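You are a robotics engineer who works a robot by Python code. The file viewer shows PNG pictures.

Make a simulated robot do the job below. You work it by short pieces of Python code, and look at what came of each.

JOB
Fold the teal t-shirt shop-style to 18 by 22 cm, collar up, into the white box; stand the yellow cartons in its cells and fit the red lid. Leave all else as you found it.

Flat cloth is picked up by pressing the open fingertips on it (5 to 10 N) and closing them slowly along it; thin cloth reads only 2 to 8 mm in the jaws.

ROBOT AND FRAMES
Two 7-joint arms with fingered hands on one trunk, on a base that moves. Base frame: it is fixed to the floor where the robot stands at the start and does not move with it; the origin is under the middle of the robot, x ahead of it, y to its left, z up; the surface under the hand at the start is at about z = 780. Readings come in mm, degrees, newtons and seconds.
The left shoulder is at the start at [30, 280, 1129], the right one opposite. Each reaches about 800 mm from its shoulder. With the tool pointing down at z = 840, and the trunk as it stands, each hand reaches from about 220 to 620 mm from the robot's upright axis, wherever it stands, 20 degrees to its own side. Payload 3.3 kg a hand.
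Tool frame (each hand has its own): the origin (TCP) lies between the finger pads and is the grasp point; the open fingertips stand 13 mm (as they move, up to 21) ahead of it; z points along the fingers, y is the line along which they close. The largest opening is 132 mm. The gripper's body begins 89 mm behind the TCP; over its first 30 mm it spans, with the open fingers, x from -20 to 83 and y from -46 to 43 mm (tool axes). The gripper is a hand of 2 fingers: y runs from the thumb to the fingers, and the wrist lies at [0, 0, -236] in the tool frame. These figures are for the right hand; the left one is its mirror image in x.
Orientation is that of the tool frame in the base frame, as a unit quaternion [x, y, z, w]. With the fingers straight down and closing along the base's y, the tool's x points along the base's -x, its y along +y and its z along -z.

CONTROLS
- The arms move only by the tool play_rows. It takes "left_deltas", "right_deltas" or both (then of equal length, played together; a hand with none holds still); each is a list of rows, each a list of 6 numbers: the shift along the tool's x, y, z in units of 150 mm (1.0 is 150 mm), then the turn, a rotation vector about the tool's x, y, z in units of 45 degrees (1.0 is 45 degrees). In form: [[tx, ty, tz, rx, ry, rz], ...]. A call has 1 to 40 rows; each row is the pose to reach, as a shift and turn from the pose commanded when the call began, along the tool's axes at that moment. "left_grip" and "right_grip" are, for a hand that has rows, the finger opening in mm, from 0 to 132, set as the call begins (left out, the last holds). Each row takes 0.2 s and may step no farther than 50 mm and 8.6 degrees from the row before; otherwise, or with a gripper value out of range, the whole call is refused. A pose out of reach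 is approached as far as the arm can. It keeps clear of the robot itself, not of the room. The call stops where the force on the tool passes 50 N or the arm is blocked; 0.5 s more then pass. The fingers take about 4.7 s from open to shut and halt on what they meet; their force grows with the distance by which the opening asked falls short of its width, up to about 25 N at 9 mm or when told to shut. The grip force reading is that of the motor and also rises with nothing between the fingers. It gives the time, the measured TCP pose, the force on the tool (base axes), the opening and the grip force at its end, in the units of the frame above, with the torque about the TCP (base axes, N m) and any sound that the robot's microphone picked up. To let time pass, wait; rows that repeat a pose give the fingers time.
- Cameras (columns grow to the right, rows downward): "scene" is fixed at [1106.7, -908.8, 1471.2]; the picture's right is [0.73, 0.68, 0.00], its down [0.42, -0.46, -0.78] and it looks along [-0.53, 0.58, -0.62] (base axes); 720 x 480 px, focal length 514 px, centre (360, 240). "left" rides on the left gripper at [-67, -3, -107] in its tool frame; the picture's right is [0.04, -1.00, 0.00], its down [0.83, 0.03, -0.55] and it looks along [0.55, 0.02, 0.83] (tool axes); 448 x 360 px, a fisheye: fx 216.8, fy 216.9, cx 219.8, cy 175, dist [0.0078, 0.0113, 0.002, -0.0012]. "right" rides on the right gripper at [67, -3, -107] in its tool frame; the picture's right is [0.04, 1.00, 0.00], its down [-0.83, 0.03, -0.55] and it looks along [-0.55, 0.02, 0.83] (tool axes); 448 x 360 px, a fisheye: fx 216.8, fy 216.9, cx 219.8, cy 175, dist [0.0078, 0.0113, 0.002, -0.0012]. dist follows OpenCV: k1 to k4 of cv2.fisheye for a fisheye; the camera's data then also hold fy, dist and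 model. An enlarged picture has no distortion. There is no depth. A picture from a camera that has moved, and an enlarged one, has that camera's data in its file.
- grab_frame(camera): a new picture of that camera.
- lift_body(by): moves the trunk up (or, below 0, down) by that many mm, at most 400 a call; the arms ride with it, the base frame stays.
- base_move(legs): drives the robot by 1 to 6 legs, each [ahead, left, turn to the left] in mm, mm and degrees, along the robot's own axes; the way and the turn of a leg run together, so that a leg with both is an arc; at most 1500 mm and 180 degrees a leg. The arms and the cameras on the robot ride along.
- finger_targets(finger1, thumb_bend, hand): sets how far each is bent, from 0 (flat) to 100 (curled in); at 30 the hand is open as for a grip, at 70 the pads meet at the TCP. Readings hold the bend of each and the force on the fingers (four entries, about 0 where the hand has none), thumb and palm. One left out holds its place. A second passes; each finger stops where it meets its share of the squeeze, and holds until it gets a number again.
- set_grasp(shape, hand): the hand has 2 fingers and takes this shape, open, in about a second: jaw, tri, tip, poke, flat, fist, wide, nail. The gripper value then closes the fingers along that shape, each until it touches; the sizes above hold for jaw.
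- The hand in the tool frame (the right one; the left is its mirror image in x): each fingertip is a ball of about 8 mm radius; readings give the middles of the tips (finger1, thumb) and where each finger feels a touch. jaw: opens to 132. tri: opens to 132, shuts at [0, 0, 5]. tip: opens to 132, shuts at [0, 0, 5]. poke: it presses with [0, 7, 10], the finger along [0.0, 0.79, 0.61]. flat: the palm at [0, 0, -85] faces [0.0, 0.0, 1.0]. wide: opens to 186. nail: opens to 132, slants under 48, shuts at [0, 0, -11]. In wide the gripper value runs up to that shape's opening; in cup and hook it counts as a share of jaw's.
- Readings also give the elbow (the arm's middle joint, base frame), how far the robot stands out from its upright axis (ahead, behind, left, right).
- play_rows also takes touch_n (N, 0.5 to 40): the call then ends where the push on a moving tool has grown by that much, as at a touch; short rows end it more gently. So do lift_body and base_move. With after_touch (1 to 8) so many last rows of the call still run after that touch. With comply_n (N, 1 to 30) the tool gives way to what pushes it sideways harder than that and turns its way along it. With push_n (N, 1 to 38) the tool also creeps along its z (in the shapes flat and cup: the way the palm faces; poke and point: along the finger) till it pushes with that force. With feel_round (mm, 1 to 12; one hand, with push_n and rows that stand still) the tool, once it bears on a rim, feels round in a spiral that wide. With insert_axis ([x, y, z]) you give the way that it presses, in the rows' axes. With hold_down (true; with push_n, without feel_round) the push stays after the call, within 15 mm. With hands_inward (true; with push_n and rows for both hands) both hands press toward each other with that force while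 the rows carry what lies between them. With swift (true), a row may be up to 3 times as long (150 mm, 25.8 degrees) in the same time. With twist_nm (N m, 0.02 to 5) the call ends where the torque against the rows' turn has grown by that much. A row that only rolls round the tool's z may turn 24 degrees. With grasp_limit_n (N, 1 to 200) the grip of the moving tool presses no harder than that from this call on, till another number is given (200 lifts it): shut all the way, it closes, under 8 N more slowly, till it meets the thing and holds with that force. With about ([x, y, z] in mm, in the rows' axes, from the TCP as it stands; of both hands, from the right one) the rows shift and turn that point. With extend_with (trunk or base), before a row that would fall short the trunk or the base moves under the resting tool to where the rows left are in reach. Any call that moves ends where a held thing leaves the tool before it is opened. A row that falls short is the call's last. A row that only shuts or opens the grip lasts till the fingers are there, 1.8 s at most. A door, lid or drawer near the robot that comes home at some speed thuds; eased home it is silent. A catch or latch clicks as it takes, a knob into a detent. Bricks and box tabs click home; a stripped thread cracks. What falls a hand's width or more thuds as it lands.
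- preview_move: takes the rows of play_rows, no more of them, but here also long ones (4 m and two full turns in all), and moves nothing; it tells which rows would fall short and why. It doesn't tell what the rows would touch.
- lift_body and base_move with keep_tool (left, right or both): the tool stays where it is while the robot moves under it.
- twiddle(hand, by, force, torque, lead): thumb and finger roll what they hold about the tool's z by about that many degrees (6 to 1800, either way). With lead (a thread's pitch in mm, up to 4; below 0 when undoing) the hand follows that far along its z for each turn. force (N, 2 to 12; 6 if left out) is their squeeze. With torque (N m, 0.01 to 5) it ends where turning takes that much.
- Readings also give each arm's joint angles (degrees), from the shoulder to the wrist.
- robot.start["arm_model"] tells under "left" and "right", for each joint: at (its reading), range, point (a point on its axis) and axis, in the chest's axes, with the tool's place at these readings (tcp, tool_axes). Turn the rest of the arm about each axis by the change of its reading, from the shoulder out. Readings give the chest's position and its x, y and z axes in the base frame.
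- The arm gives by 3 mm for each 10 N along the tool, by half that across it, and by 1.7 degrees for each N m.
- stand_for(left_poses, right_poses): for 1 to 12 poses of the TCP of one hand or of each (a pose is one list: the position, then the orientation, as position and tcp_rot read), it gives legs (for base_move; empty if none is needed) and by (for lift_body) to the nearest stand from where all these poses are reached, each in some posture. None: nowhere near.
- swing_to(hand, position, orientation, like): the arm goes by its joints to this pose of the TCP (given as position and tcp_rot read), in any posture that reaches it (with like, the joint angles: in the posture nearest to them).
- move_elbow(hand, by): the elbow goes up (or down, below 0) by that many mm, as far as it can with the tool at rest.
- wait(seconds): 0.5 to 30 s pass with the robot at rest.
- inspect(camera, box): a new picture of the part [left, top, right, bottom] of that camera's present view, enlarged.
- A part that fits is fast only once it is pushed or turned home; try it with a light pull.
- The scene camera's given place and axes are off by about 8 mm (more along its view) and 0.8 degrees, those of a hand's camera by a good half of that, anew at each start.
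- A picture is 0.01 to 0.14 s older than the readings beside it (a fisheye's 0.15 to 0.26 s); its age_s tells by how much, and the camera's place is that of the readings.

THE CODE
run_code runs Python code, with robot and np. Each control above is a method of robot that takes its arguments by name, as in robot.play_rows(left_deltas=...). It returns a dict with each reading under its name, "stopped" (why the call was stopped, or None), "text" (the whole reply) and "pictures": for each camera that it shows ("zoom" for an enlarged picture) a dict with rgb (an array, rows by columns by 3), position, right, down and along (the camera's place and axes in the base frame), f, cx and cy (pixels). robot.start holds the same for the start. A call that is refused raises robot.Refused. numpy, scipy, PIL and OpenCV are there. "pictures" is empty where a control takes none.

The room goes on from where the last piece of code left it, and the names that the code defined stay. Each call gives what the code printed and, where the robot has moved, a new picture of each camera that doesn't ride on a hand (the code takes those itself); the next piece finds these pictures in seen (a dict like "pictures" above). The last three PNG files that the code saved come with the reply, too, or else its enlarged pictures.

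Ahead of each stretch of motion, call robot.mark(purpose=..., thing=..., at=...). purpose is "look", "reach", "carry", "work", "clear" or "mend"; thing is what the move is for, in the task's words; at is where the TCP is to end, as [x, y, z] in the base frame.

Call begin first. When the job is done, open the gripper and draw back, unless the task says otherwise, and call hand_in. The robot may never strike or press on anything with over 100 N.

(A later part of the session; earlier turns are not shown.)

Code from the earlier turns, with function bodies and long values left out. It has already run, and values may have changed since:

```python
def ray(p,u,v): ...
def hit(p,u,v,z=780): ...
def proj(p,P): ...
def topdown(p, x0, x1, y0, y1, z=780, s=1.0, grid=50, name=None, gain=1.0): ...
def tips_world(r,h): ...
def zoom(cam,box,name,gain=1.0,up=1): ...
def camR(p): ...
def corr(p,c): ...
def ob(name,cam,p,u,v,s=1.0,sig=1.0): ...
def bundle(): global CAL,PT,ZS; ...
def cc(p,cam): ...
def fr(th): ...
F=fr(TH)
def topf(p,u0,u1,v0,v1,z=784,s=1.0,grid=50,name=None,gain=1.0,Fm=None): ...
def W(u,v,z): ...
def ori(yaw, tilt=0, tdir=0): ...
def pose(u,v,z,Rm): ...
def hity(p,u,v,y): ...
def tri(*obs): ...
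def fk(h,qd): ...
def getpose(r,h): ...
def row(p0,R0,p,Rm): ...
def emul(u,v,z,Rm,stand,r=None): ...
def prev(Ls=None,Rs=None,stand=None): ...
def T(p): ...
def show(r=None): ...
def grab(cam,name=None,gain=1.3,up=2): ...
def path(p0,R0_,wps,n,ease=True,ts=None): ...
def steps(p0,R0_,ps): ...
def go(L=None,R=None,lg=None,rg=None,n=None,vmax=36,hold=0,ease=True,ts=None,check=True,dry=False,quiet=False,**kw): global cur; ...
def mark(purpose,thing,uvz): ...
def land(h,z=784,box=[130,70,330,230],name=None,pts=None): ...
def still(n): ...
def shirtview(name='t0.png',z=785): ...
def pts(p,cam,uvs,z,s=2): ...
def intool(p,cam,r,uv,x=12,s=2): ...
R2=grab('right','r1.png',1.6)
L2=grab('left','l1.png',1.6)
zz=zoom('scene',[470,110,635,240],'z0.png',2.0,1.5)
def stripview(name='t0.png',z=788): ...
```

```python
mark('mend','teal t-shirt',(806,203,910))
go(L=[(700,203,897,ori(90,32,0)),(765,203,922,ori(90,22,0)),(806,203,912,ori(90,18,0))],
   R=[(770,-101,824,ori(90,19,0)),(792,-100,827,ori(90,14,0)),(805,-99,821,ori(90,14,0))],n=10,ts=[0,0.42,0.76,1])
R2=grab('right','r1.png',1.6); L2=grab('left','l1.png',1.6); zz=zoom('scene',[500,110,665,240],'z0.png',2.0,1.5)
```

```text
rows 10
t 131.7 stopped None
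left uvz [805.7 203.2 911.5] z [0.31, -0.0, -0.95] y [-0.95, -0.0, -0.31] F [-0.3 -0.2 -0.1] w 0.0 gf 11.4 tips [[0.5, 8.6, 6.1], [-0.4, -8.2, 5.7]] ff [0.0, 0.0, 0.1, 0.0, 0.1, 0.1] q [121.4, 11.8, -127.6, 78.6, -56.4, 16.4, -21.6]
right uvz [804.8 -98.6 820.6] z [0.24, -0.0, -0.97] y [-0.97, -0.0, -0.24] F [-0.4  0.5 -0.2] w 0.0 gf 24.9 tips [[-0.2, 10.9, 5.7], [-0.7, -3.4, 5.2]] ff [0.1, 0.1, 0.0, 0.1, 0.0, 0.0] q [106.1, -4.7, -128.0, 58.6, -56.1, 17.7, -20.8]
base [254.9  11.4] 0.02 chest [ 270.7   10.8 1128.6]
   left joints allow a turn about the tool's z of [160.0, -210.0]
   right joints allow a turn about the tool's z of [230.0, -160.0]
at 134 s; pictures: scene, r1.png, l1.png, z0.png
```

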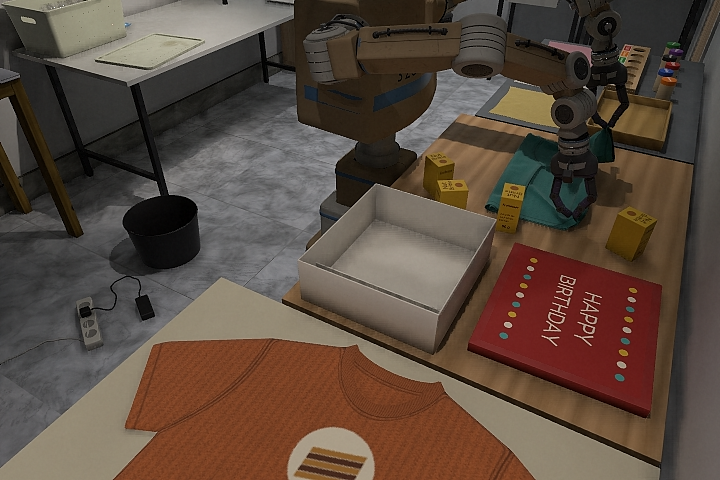

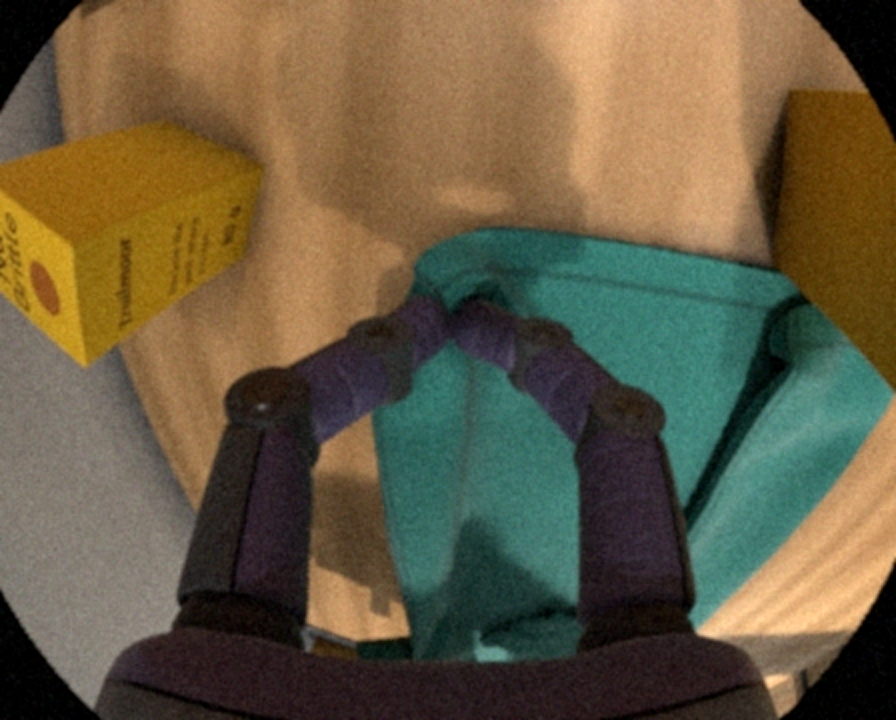

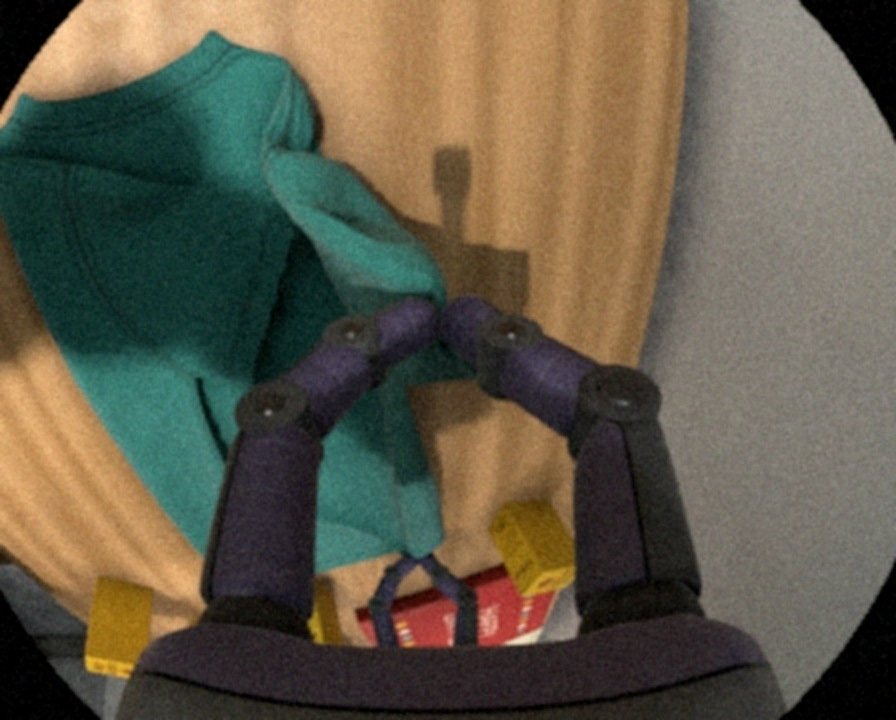

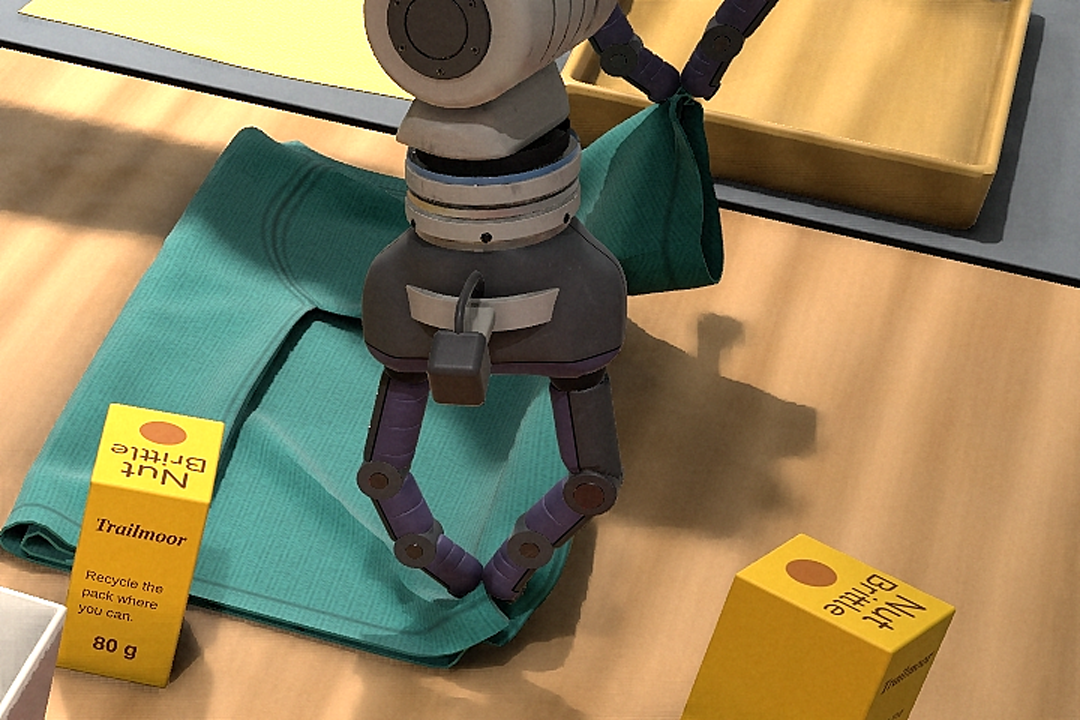

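```python
mark('work','teal t-shirt',(752,203,923))
go(L=[(852,201,908,ori(90,22,0))],n=3,quiet=True)
L2=grab('left','z1.png',1.6)
go(L=[(790,202,925,ori(90,21,0)),(750,203,923,ori(90,23,0))],R=[(795,-99,826,ori(90,14,0)),(785,-100,826,ori(90,16,0))],n=6,ts=[0,0.6,1])
R2=grab('right','r1.png',1.6); L2=grab('left','l1.png',1.6)
```

```text
rows 6
t 140.6 stopped None
left uvz [748.7 202.4 922.9] z [0.39, -0.01, -0.92] y [-0.92, -0.0, -0.39] F [0.1 0.1 0.1] w 0.0 gf 11.1 tips [[0.5, 8.6, 6.1], [0.2, -6.6, 5.9]] ff [0.0, 0.0, 0.0, 0.1, 0.0, 0.0] q [123.8, 21.4, -117.7, 102.8, -63.7, 2.0, -9.9]
right uvz [784.6 -99.7 825.8] z [0.28, -0.0, -0.96] y [-0.96, -0.0, -0.28] F [-0.6  0.9 -0.1] w 0.0 gf 25.1 tips [[-0.2, 10.9, 5.7], [0.6, -4.4, 5.8]] ff [0.1, 0.0, 0.1, 0.0, 0.0, 0.1] q [107.3, 0.5, -121.8, 70.7, -59.2, 8.3, -16.9]
base [254.8  11.4] 0.02 chest [ 270.3   11.  1128.5]
   left joints allow a turn about the tool's z of [170.0, -190.0]
   right joints allow a turn about the tool's z of [210.0, -170.0]
at 142 s; pictures: scene, z1.png, r1.png, l1.png
```

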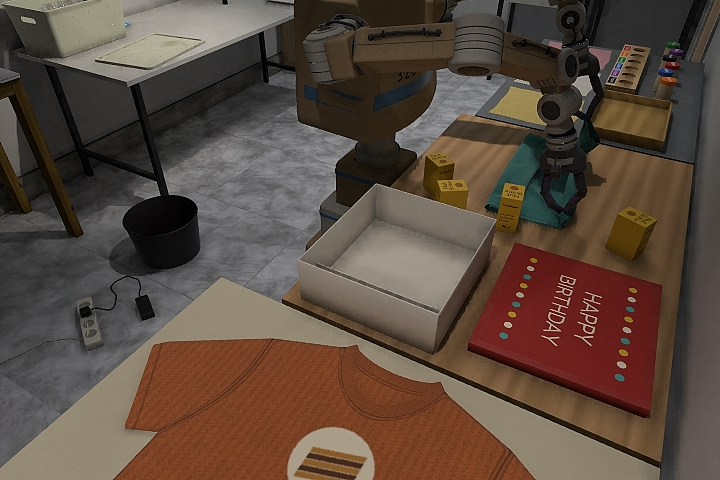

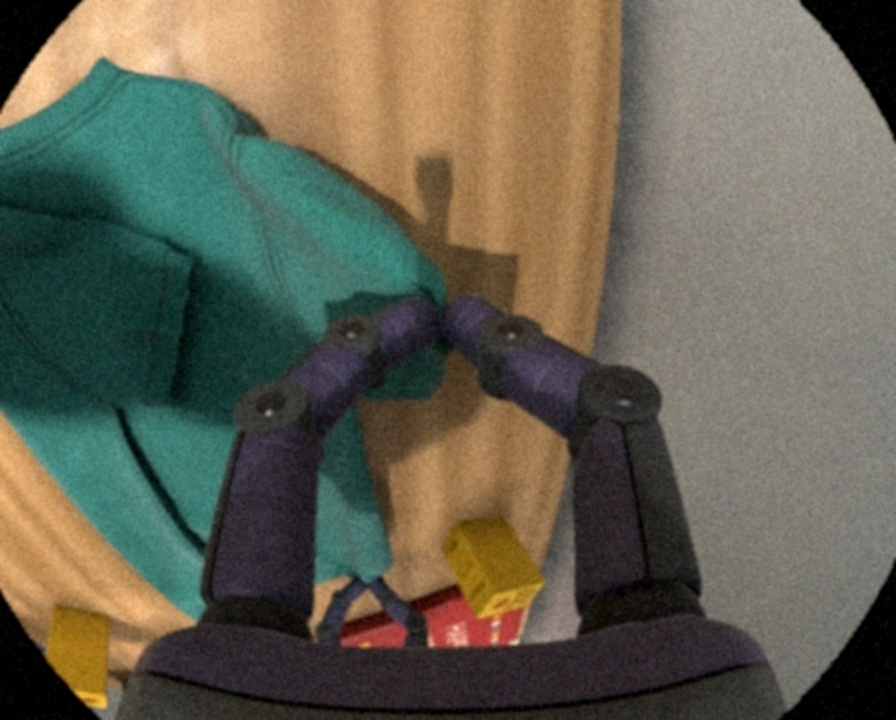

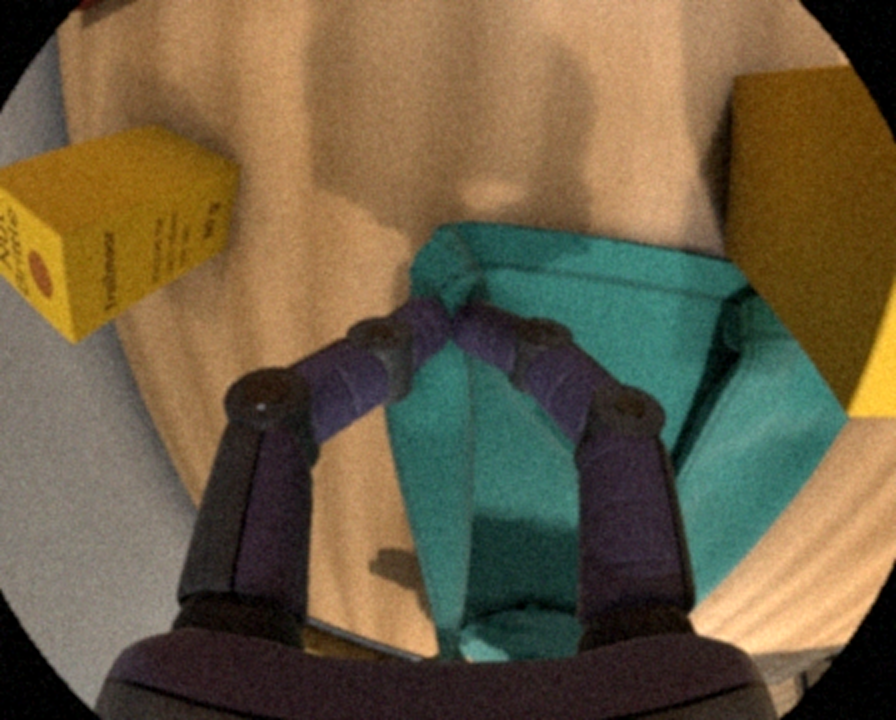

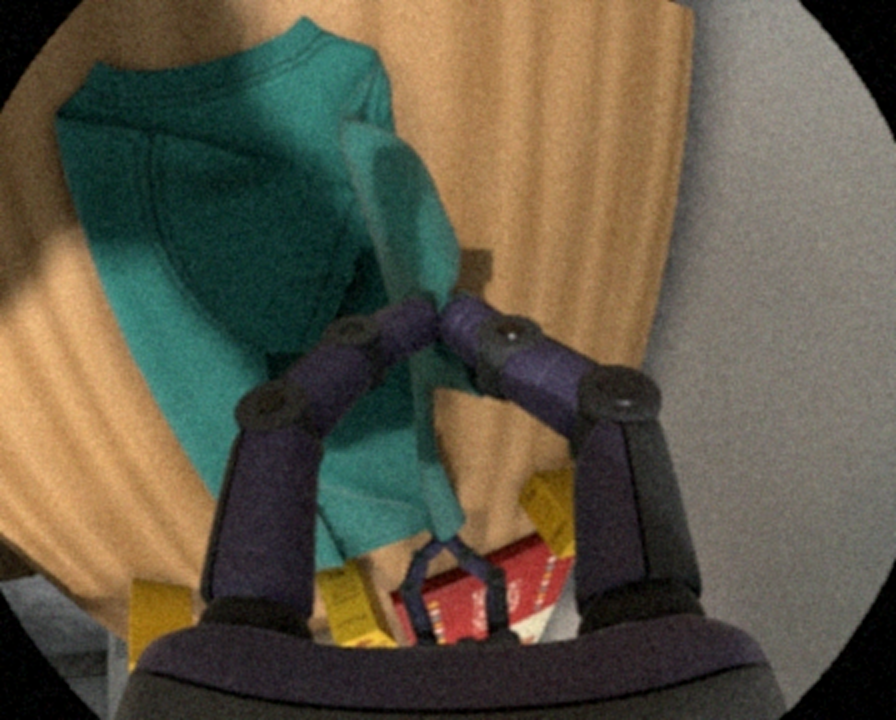

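```python
mark('work','teal t-shirt',(660,201,824))
go(L=[(697,202,888,ori(90,32,0)),(659,201,825,ori(90,42,0))],R=[(773,-101,818,ori(90,20,0)),(765,-101,807,ori(90,23,0))],n=8,ts=[0,0.48,1])
R2=grab('right'); L2=grab('left','l1.png',1.6); stripview(); zz=zoom('scene',[470,110,635,240],'z0.png',2.0,1.5)
```

```text
rows 8
t 145.4 stopped None
left uvz [659.4 202.3 825. ] z [0.67, 0.0, -0.74] y [-0.74, 0.0, -0.67] F [-0.2  0.   0.4] w 0.0 gf 10.9 tips [[0.5, 8.6, 6.1], [0.2, -7.1, 5.5]] ff [0.0, 0.1, 0.0, 0.0, 0.0, 0.0] q [111.7, 2.3, -134.2, 135.7, -75.0, -48.0, 45.8]
right uvz [ 765.1 -101.2  807. ] z [0.39, 0.0, -0.92] y [-0.92, 0.0, -0.39] F [-0.5  0.6  0.3] w 0.0 gf 24.9 tips [[-0.2, 10.9, 5.7], [0.6, -4.4, 5.8]] ff [0.0, 0.1, 0.0, 0.1, 0.0, 0.0] q [106.0, 4.4, -121.2, 85.9, -57.5, -7.6, -7.6]
base [254.8  11.5] 0.02 chest [ 269.8   10.7 1128.5]
   left joints allow a turn about the tool's z of [210.0, -130.0]
   right joints allow a turn about the tool's z of [190.0, -180.0]
at 149 s; pictures: scene, l1.png, t0.png, z0.png
```

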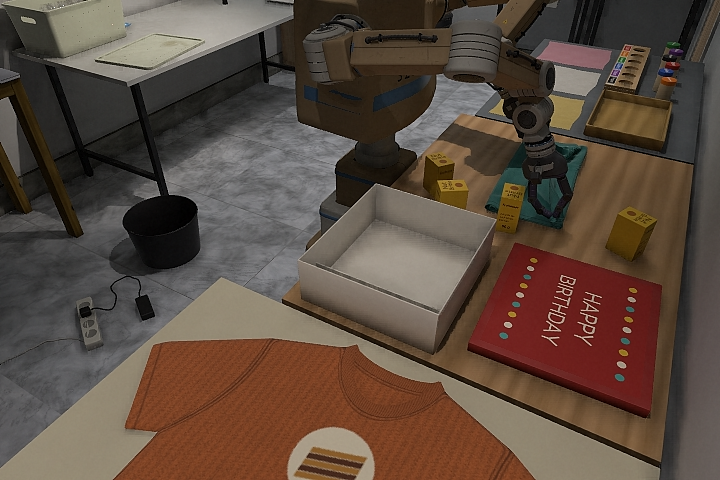

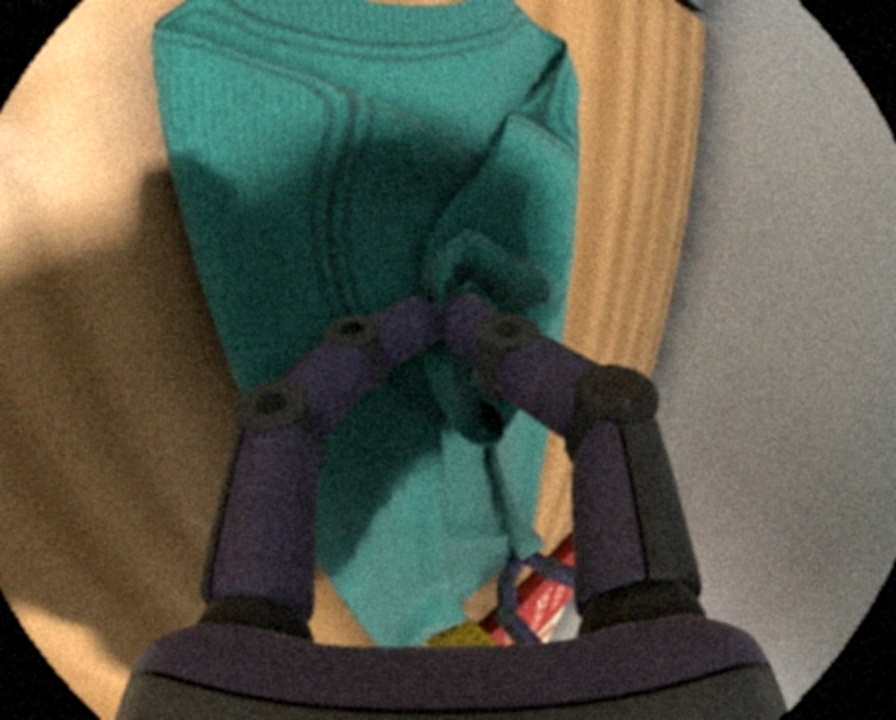

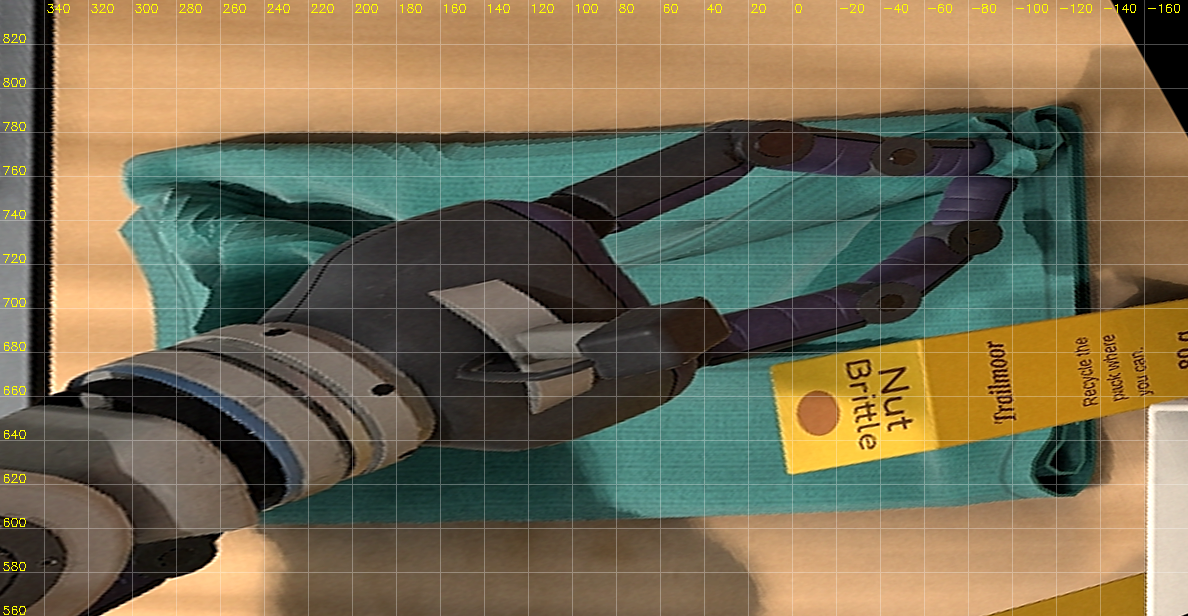

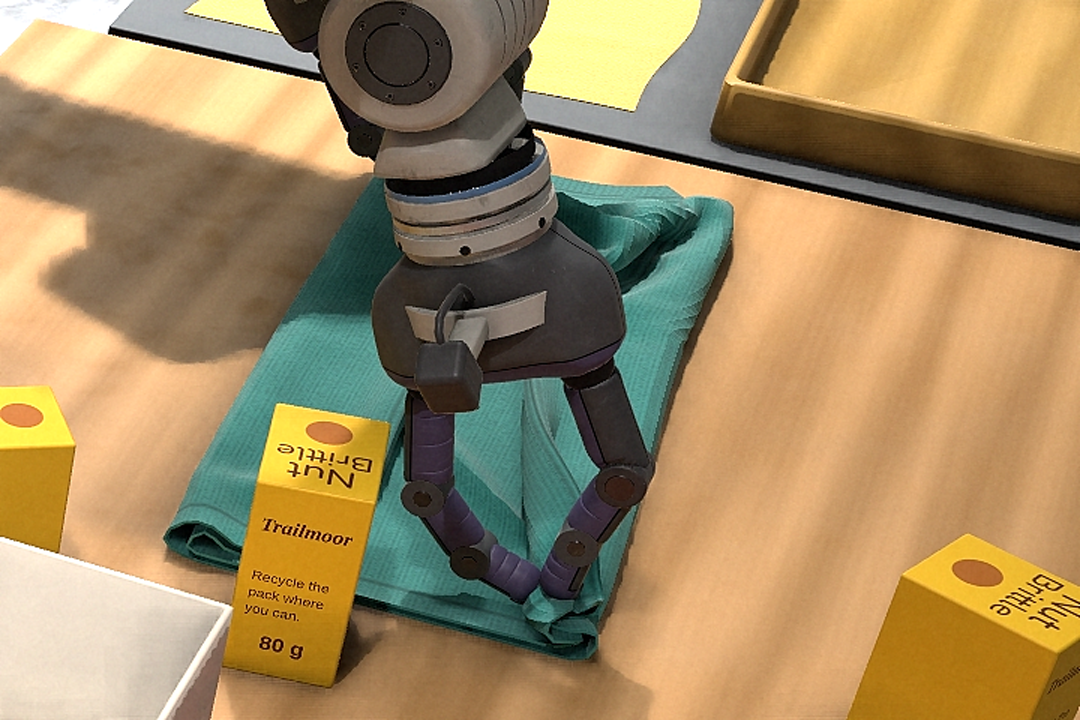

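```python
mark('clear','teal t-shirt',(690,205,870))
cur=robot.play_rows(left_deltas=still(1),right_deltas=still(1),left_grip=18,right_grip=14)
go(L=[(650,202,850,ori(90,35,0)),(700,205,880,ori(45,5,0))],R=[(768,-99,832,ori(80,20,0)),(800,-85,850,ori(20,14,0))],lg=36,rg=36,n=11,ts=[0,0.3,1])
R2=grab('right','r1.png',1.6); L2=grab('left','l1.png',1.6); zz=zoom('scene',[470,110,635,240],'z0.png',2.0,1.5)
```

```text
rows 14
t 154.8 stopped None
left uvz [699.6 204.2 880. ] z [0.09, 0.0, -1.0] y [-0.71, 0.71, -0.06] F [0. 0. 0.] w 36.4 gf 0.0 tips [[0.0, 24.6, 5.8], [0.2, -26.8, 4.9]] ff [0.1, 0.0, 0.0, 0.0, 0.1, 0.1] q [122.9, 16.4, -125.8, 96.5, -59.4, 20.6, -57.0]
right uvz [800.2 -84.7 850. ] z [0.24, -0.0, -0.97] y [-0.33, 0.94, -0.09] F [-0.6  0.5  0. ] w 36.4 gf 0.0 tips [[0.0, 25.4, 4.4], [-0.4, -27.0, 5.1]] ff [0.0, 0.0, 0.1, 0.0, 0.0, 0.0] q [102.1, -4.3, -107.5, 50.7, -73.6, 6.7, 36.8]
base [254.8  11.4] 0.02 chest [ 270.4   11.  1128.1]
   left joints allow a turn about the tool's z of [120.0, -240.0]
   right joints allow a turn about the tool's z of [150.0, -240.0]
at 155 s; pictures: scene, r1.png, l1.png, z0.png
```

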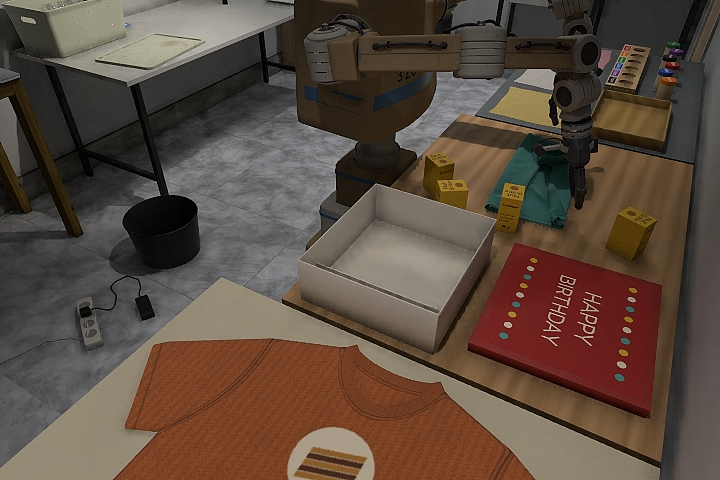

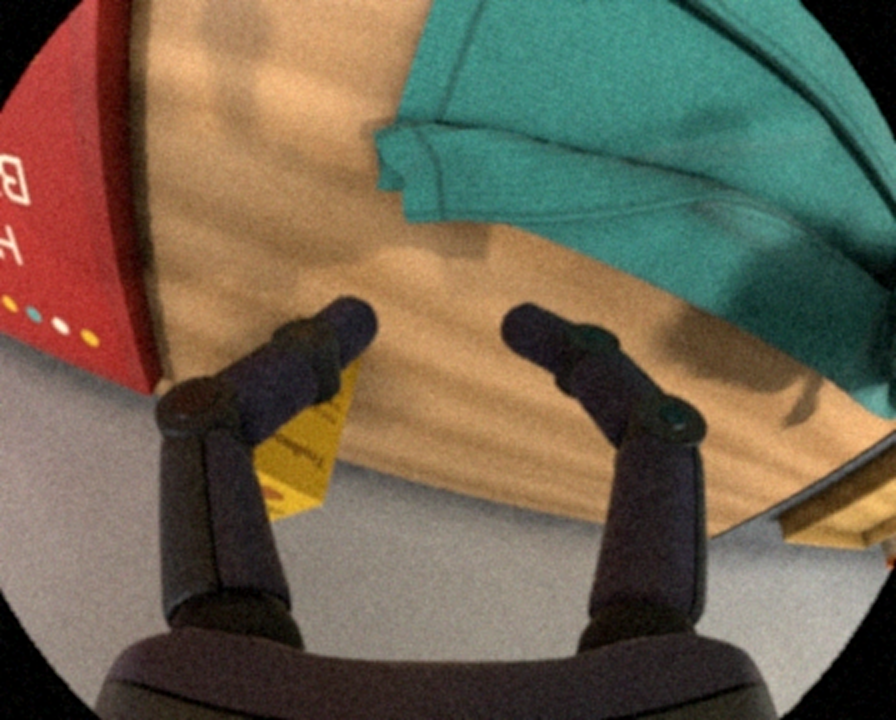

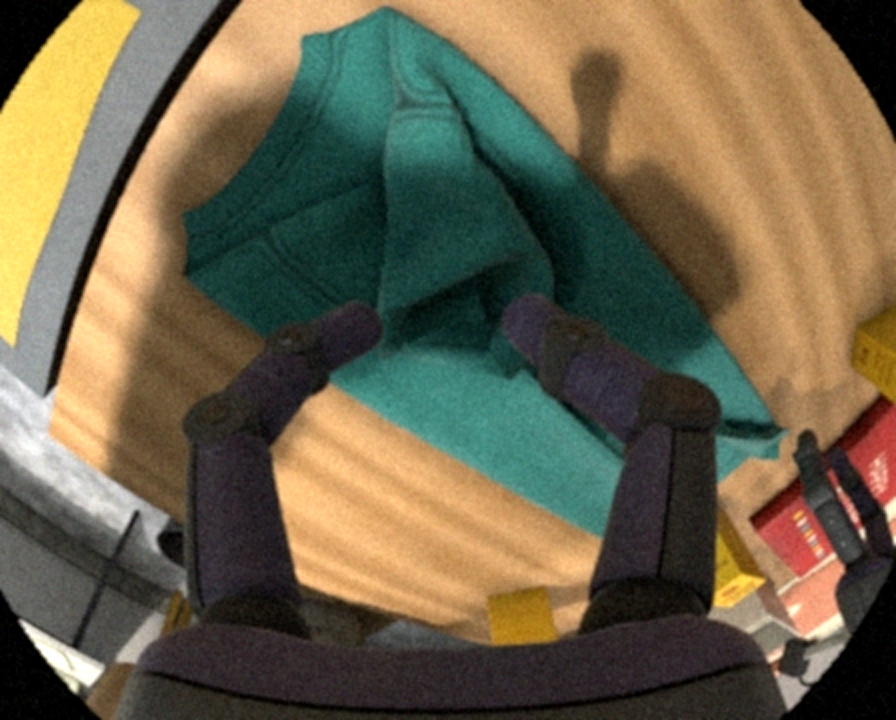

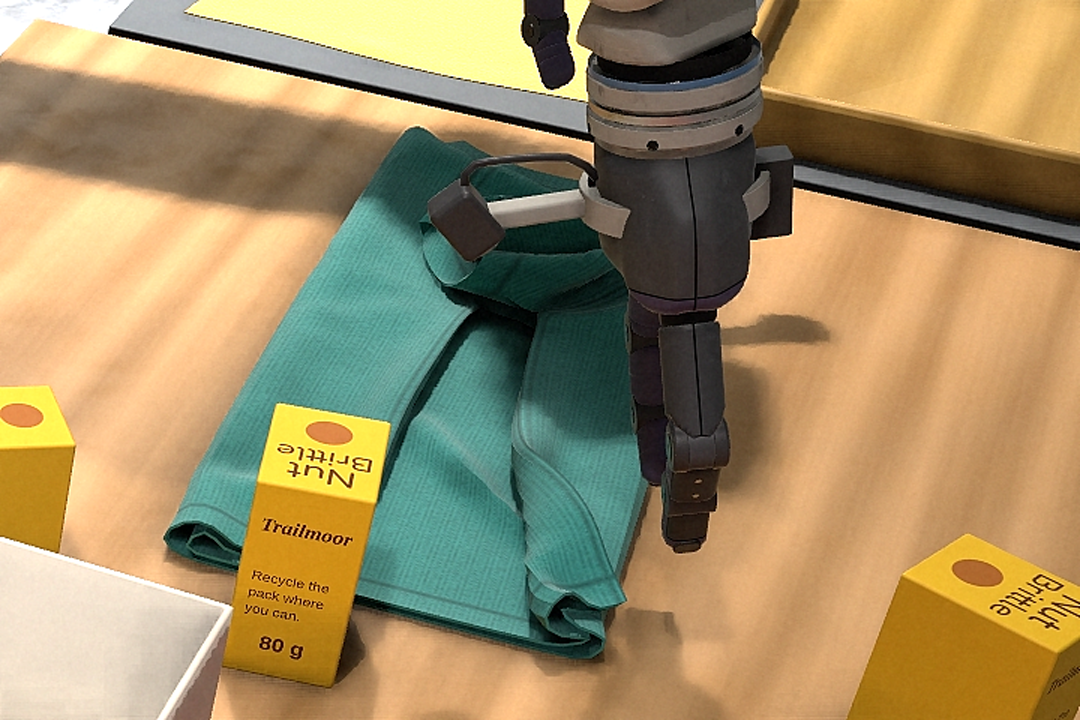

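```python
zz2=zoom('left',[150,10,320,210],'z2.png',2.0,2)
topf(cc(zz2,'left'),580,800,90,330,z=802,s=4,grid=20,name='t1.png',gain=2);
topf(cc(R2,'right'),700,840,-150,100,z=800,s=4,grid=20,name='t2.png',gain=1.8);
print(tri((cc(R2,'right'),405/2,222/2),(cc(zz,'scene'),627/1.5,600/1.5))[0]@F)
print(tri((cc(L2,'left'),385/2,352/2),(cc(zz,'scene'),422/1.5,222/1.5))[0]@F)
```

```text
[ 796.9 -103.5  804. ]
[641.9 185.  797.4]
at 155 s; pictures: z2.png, t1.png, t2.png
```

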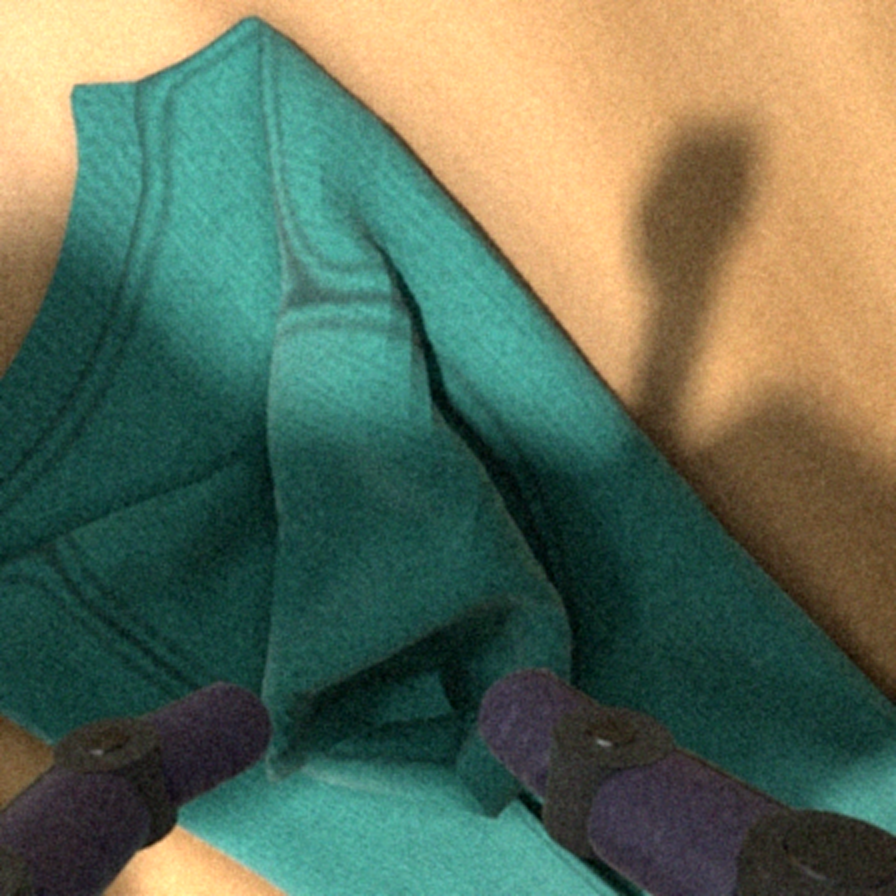

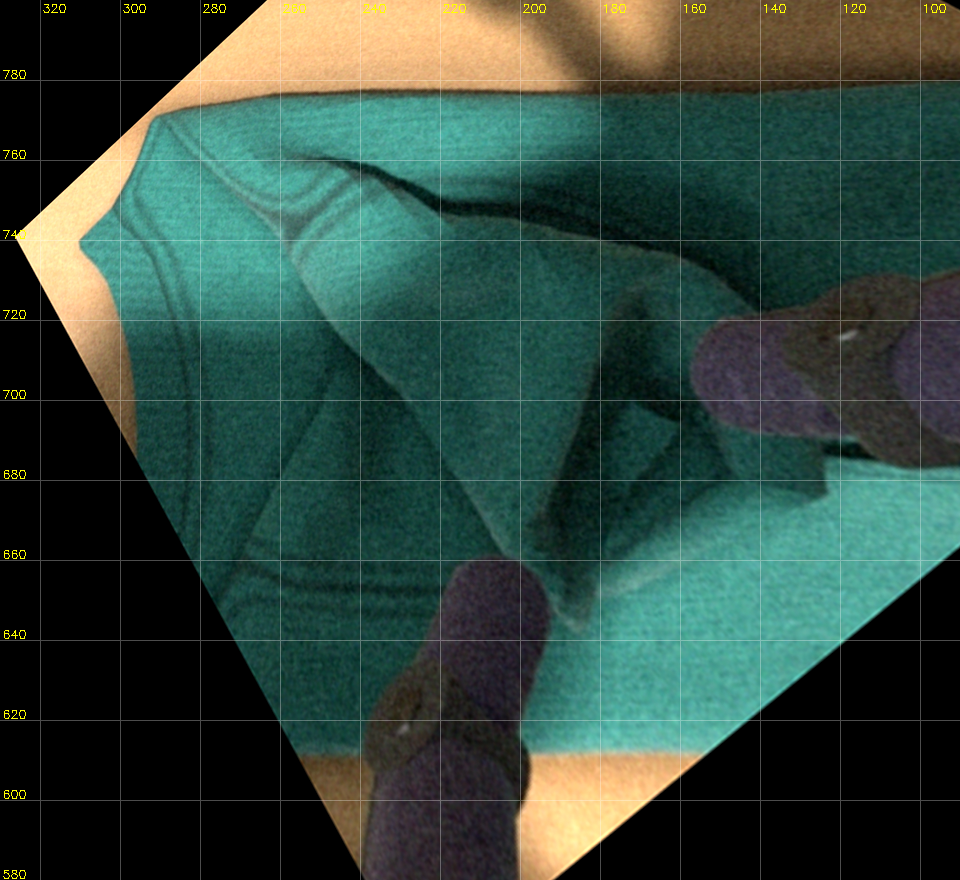

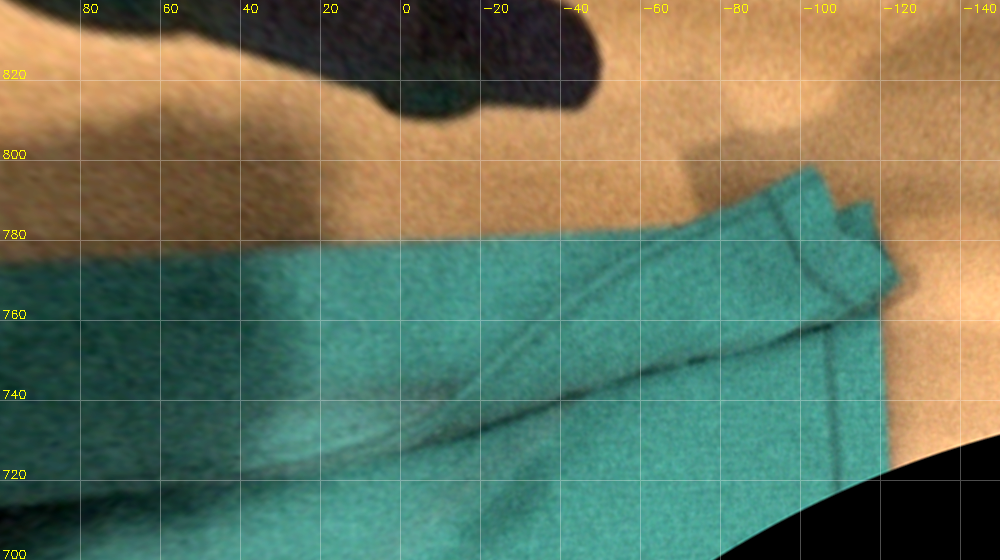

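```python
mark('work','teal t-shirt',(640,186,815))
go(L=[(764,196,845,ori(12,3,0)),(764,195,817,ori(5,3,0)),(725,192,816,ori(5,0,0)),(640,186,814,ori(5,0,0)),(628,182,850,ori(5,0,0))],
   R=[(815,-77,830,ori(10,16,10)),(813,-76,810.5,ori(8,16,8)),(778,-78,810,ori(8,9,8)),(724,-80,806,ori(8,0,8)),(720,-72,845,ori(8,0,8))],n=22,ts=[0,0.22,0.34,0.52,0.86,1],ease=False)
R2=grab('right','r1.png',1.6); L2=grab('left','l1.png',1.6); zz=zoom('scene',[470,110,635,240],'z0.png',2.0,1.5)
```

```text
rows 25
t 160.4 stopped None
left uvz [628.1 182.4 849.6] z [0.0, 0.0, -1.0] y [-0.09, 1.0, 0.0] F [-0.1  0.1  0. ] w 36.4 gf 0.0 tips [[0.0, 24.6, 5.8], [0.2, -26.8, 4.9]] ff [0.0, 0.0, 0.0, 0.1, 0.0, 0.0] q [114.5, 19.0, -114.2, 108.6, -67.8, 13.8, -87.3]
right uvz [719.4 -72.5 845.4] z [0.0, -0.0, -1.0] y [-0.14, 0.99, -0.0] F [-0.3  0.1  0. ] w 36.4 gf 0.0 tips [[0.0, 25.4, 4.4], [-0.4, -27.0, 5.1]] ff [0.1, 0.1, 0.0, 0.0, 0.0, 0.1] q [106.9, -5.4, -114.7, 61.0, -73.8, 24.3, 59.1]
base [254.8  11.4] 0.02 chest [ 270.3   11.  1128.5]
   left joints allow a turn about the tool's z of [90.0, -260.0]
   right joints allow a turn about the tool's z of [120.0, -250.0]
at 160 s; pictures: scene, r1.png, l1.png, z0.png
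```

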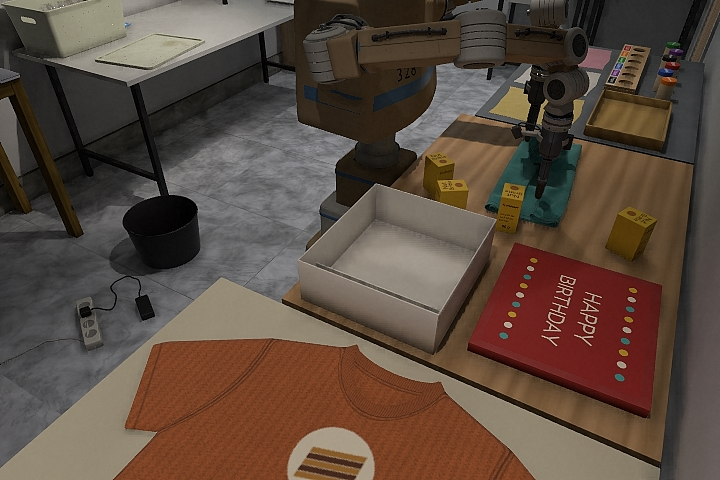

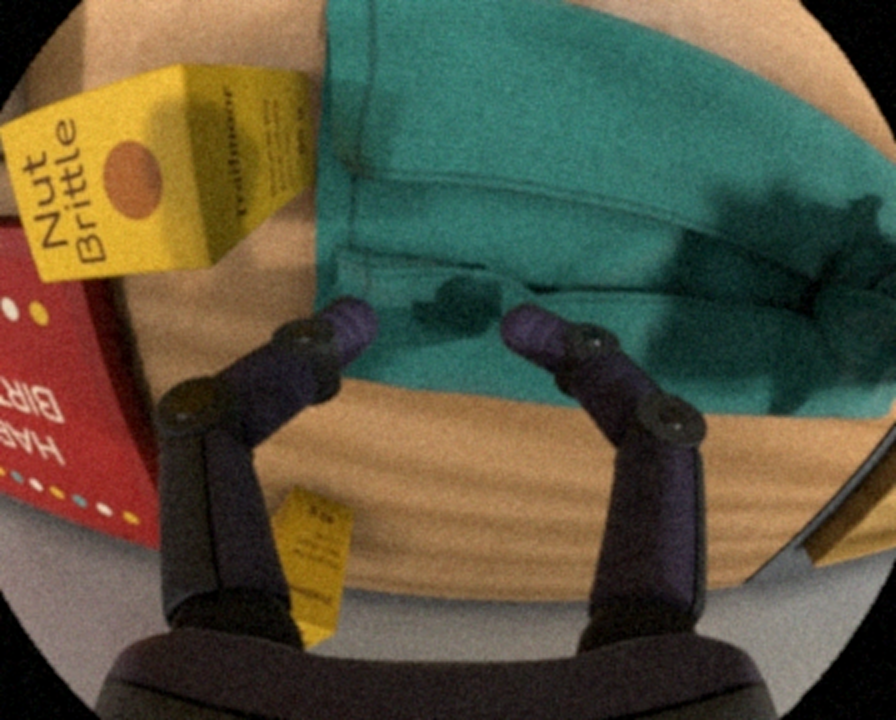

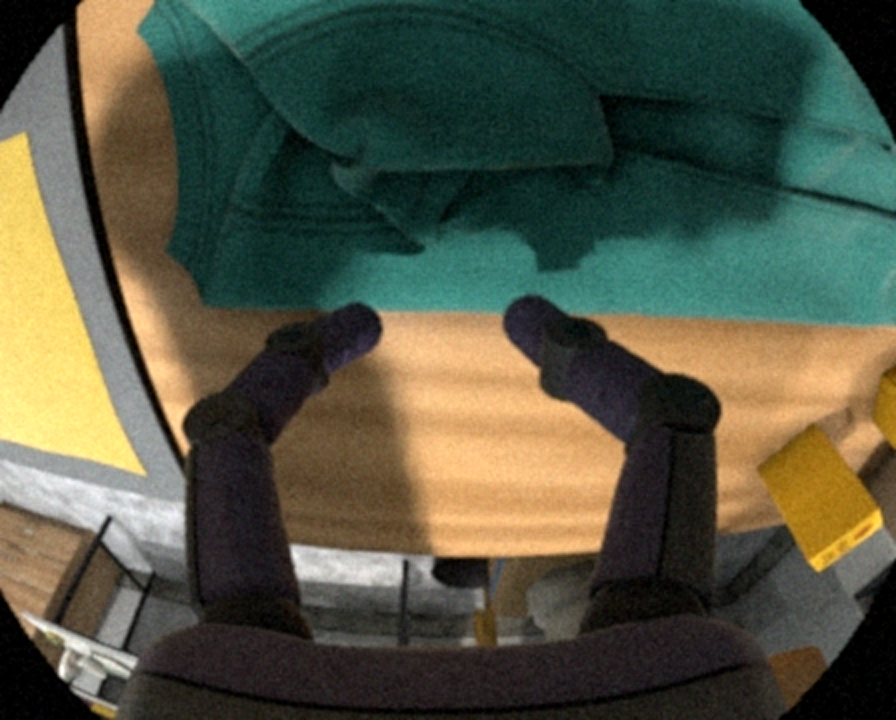

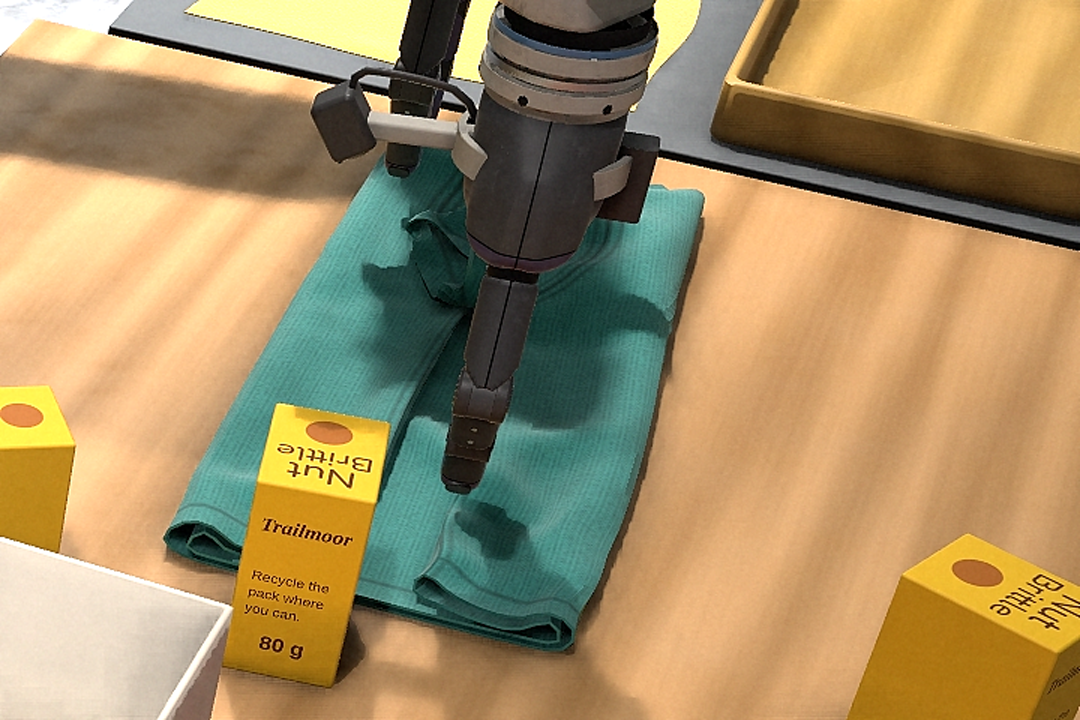

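```python
stripview(z=788)
topf(cc(L2,'left'),560,840,-180,360,z=789,s=2.2,grid=20,name='t1.png',gain=1.8);
topf(cc(R2,'right'),560,840,-180,360,z=789,s=2.2,grid=20,name='t2.png',gain=1.8);
```

```text
at 160 s; pictures: t0.png, t1.png, t2.png
```

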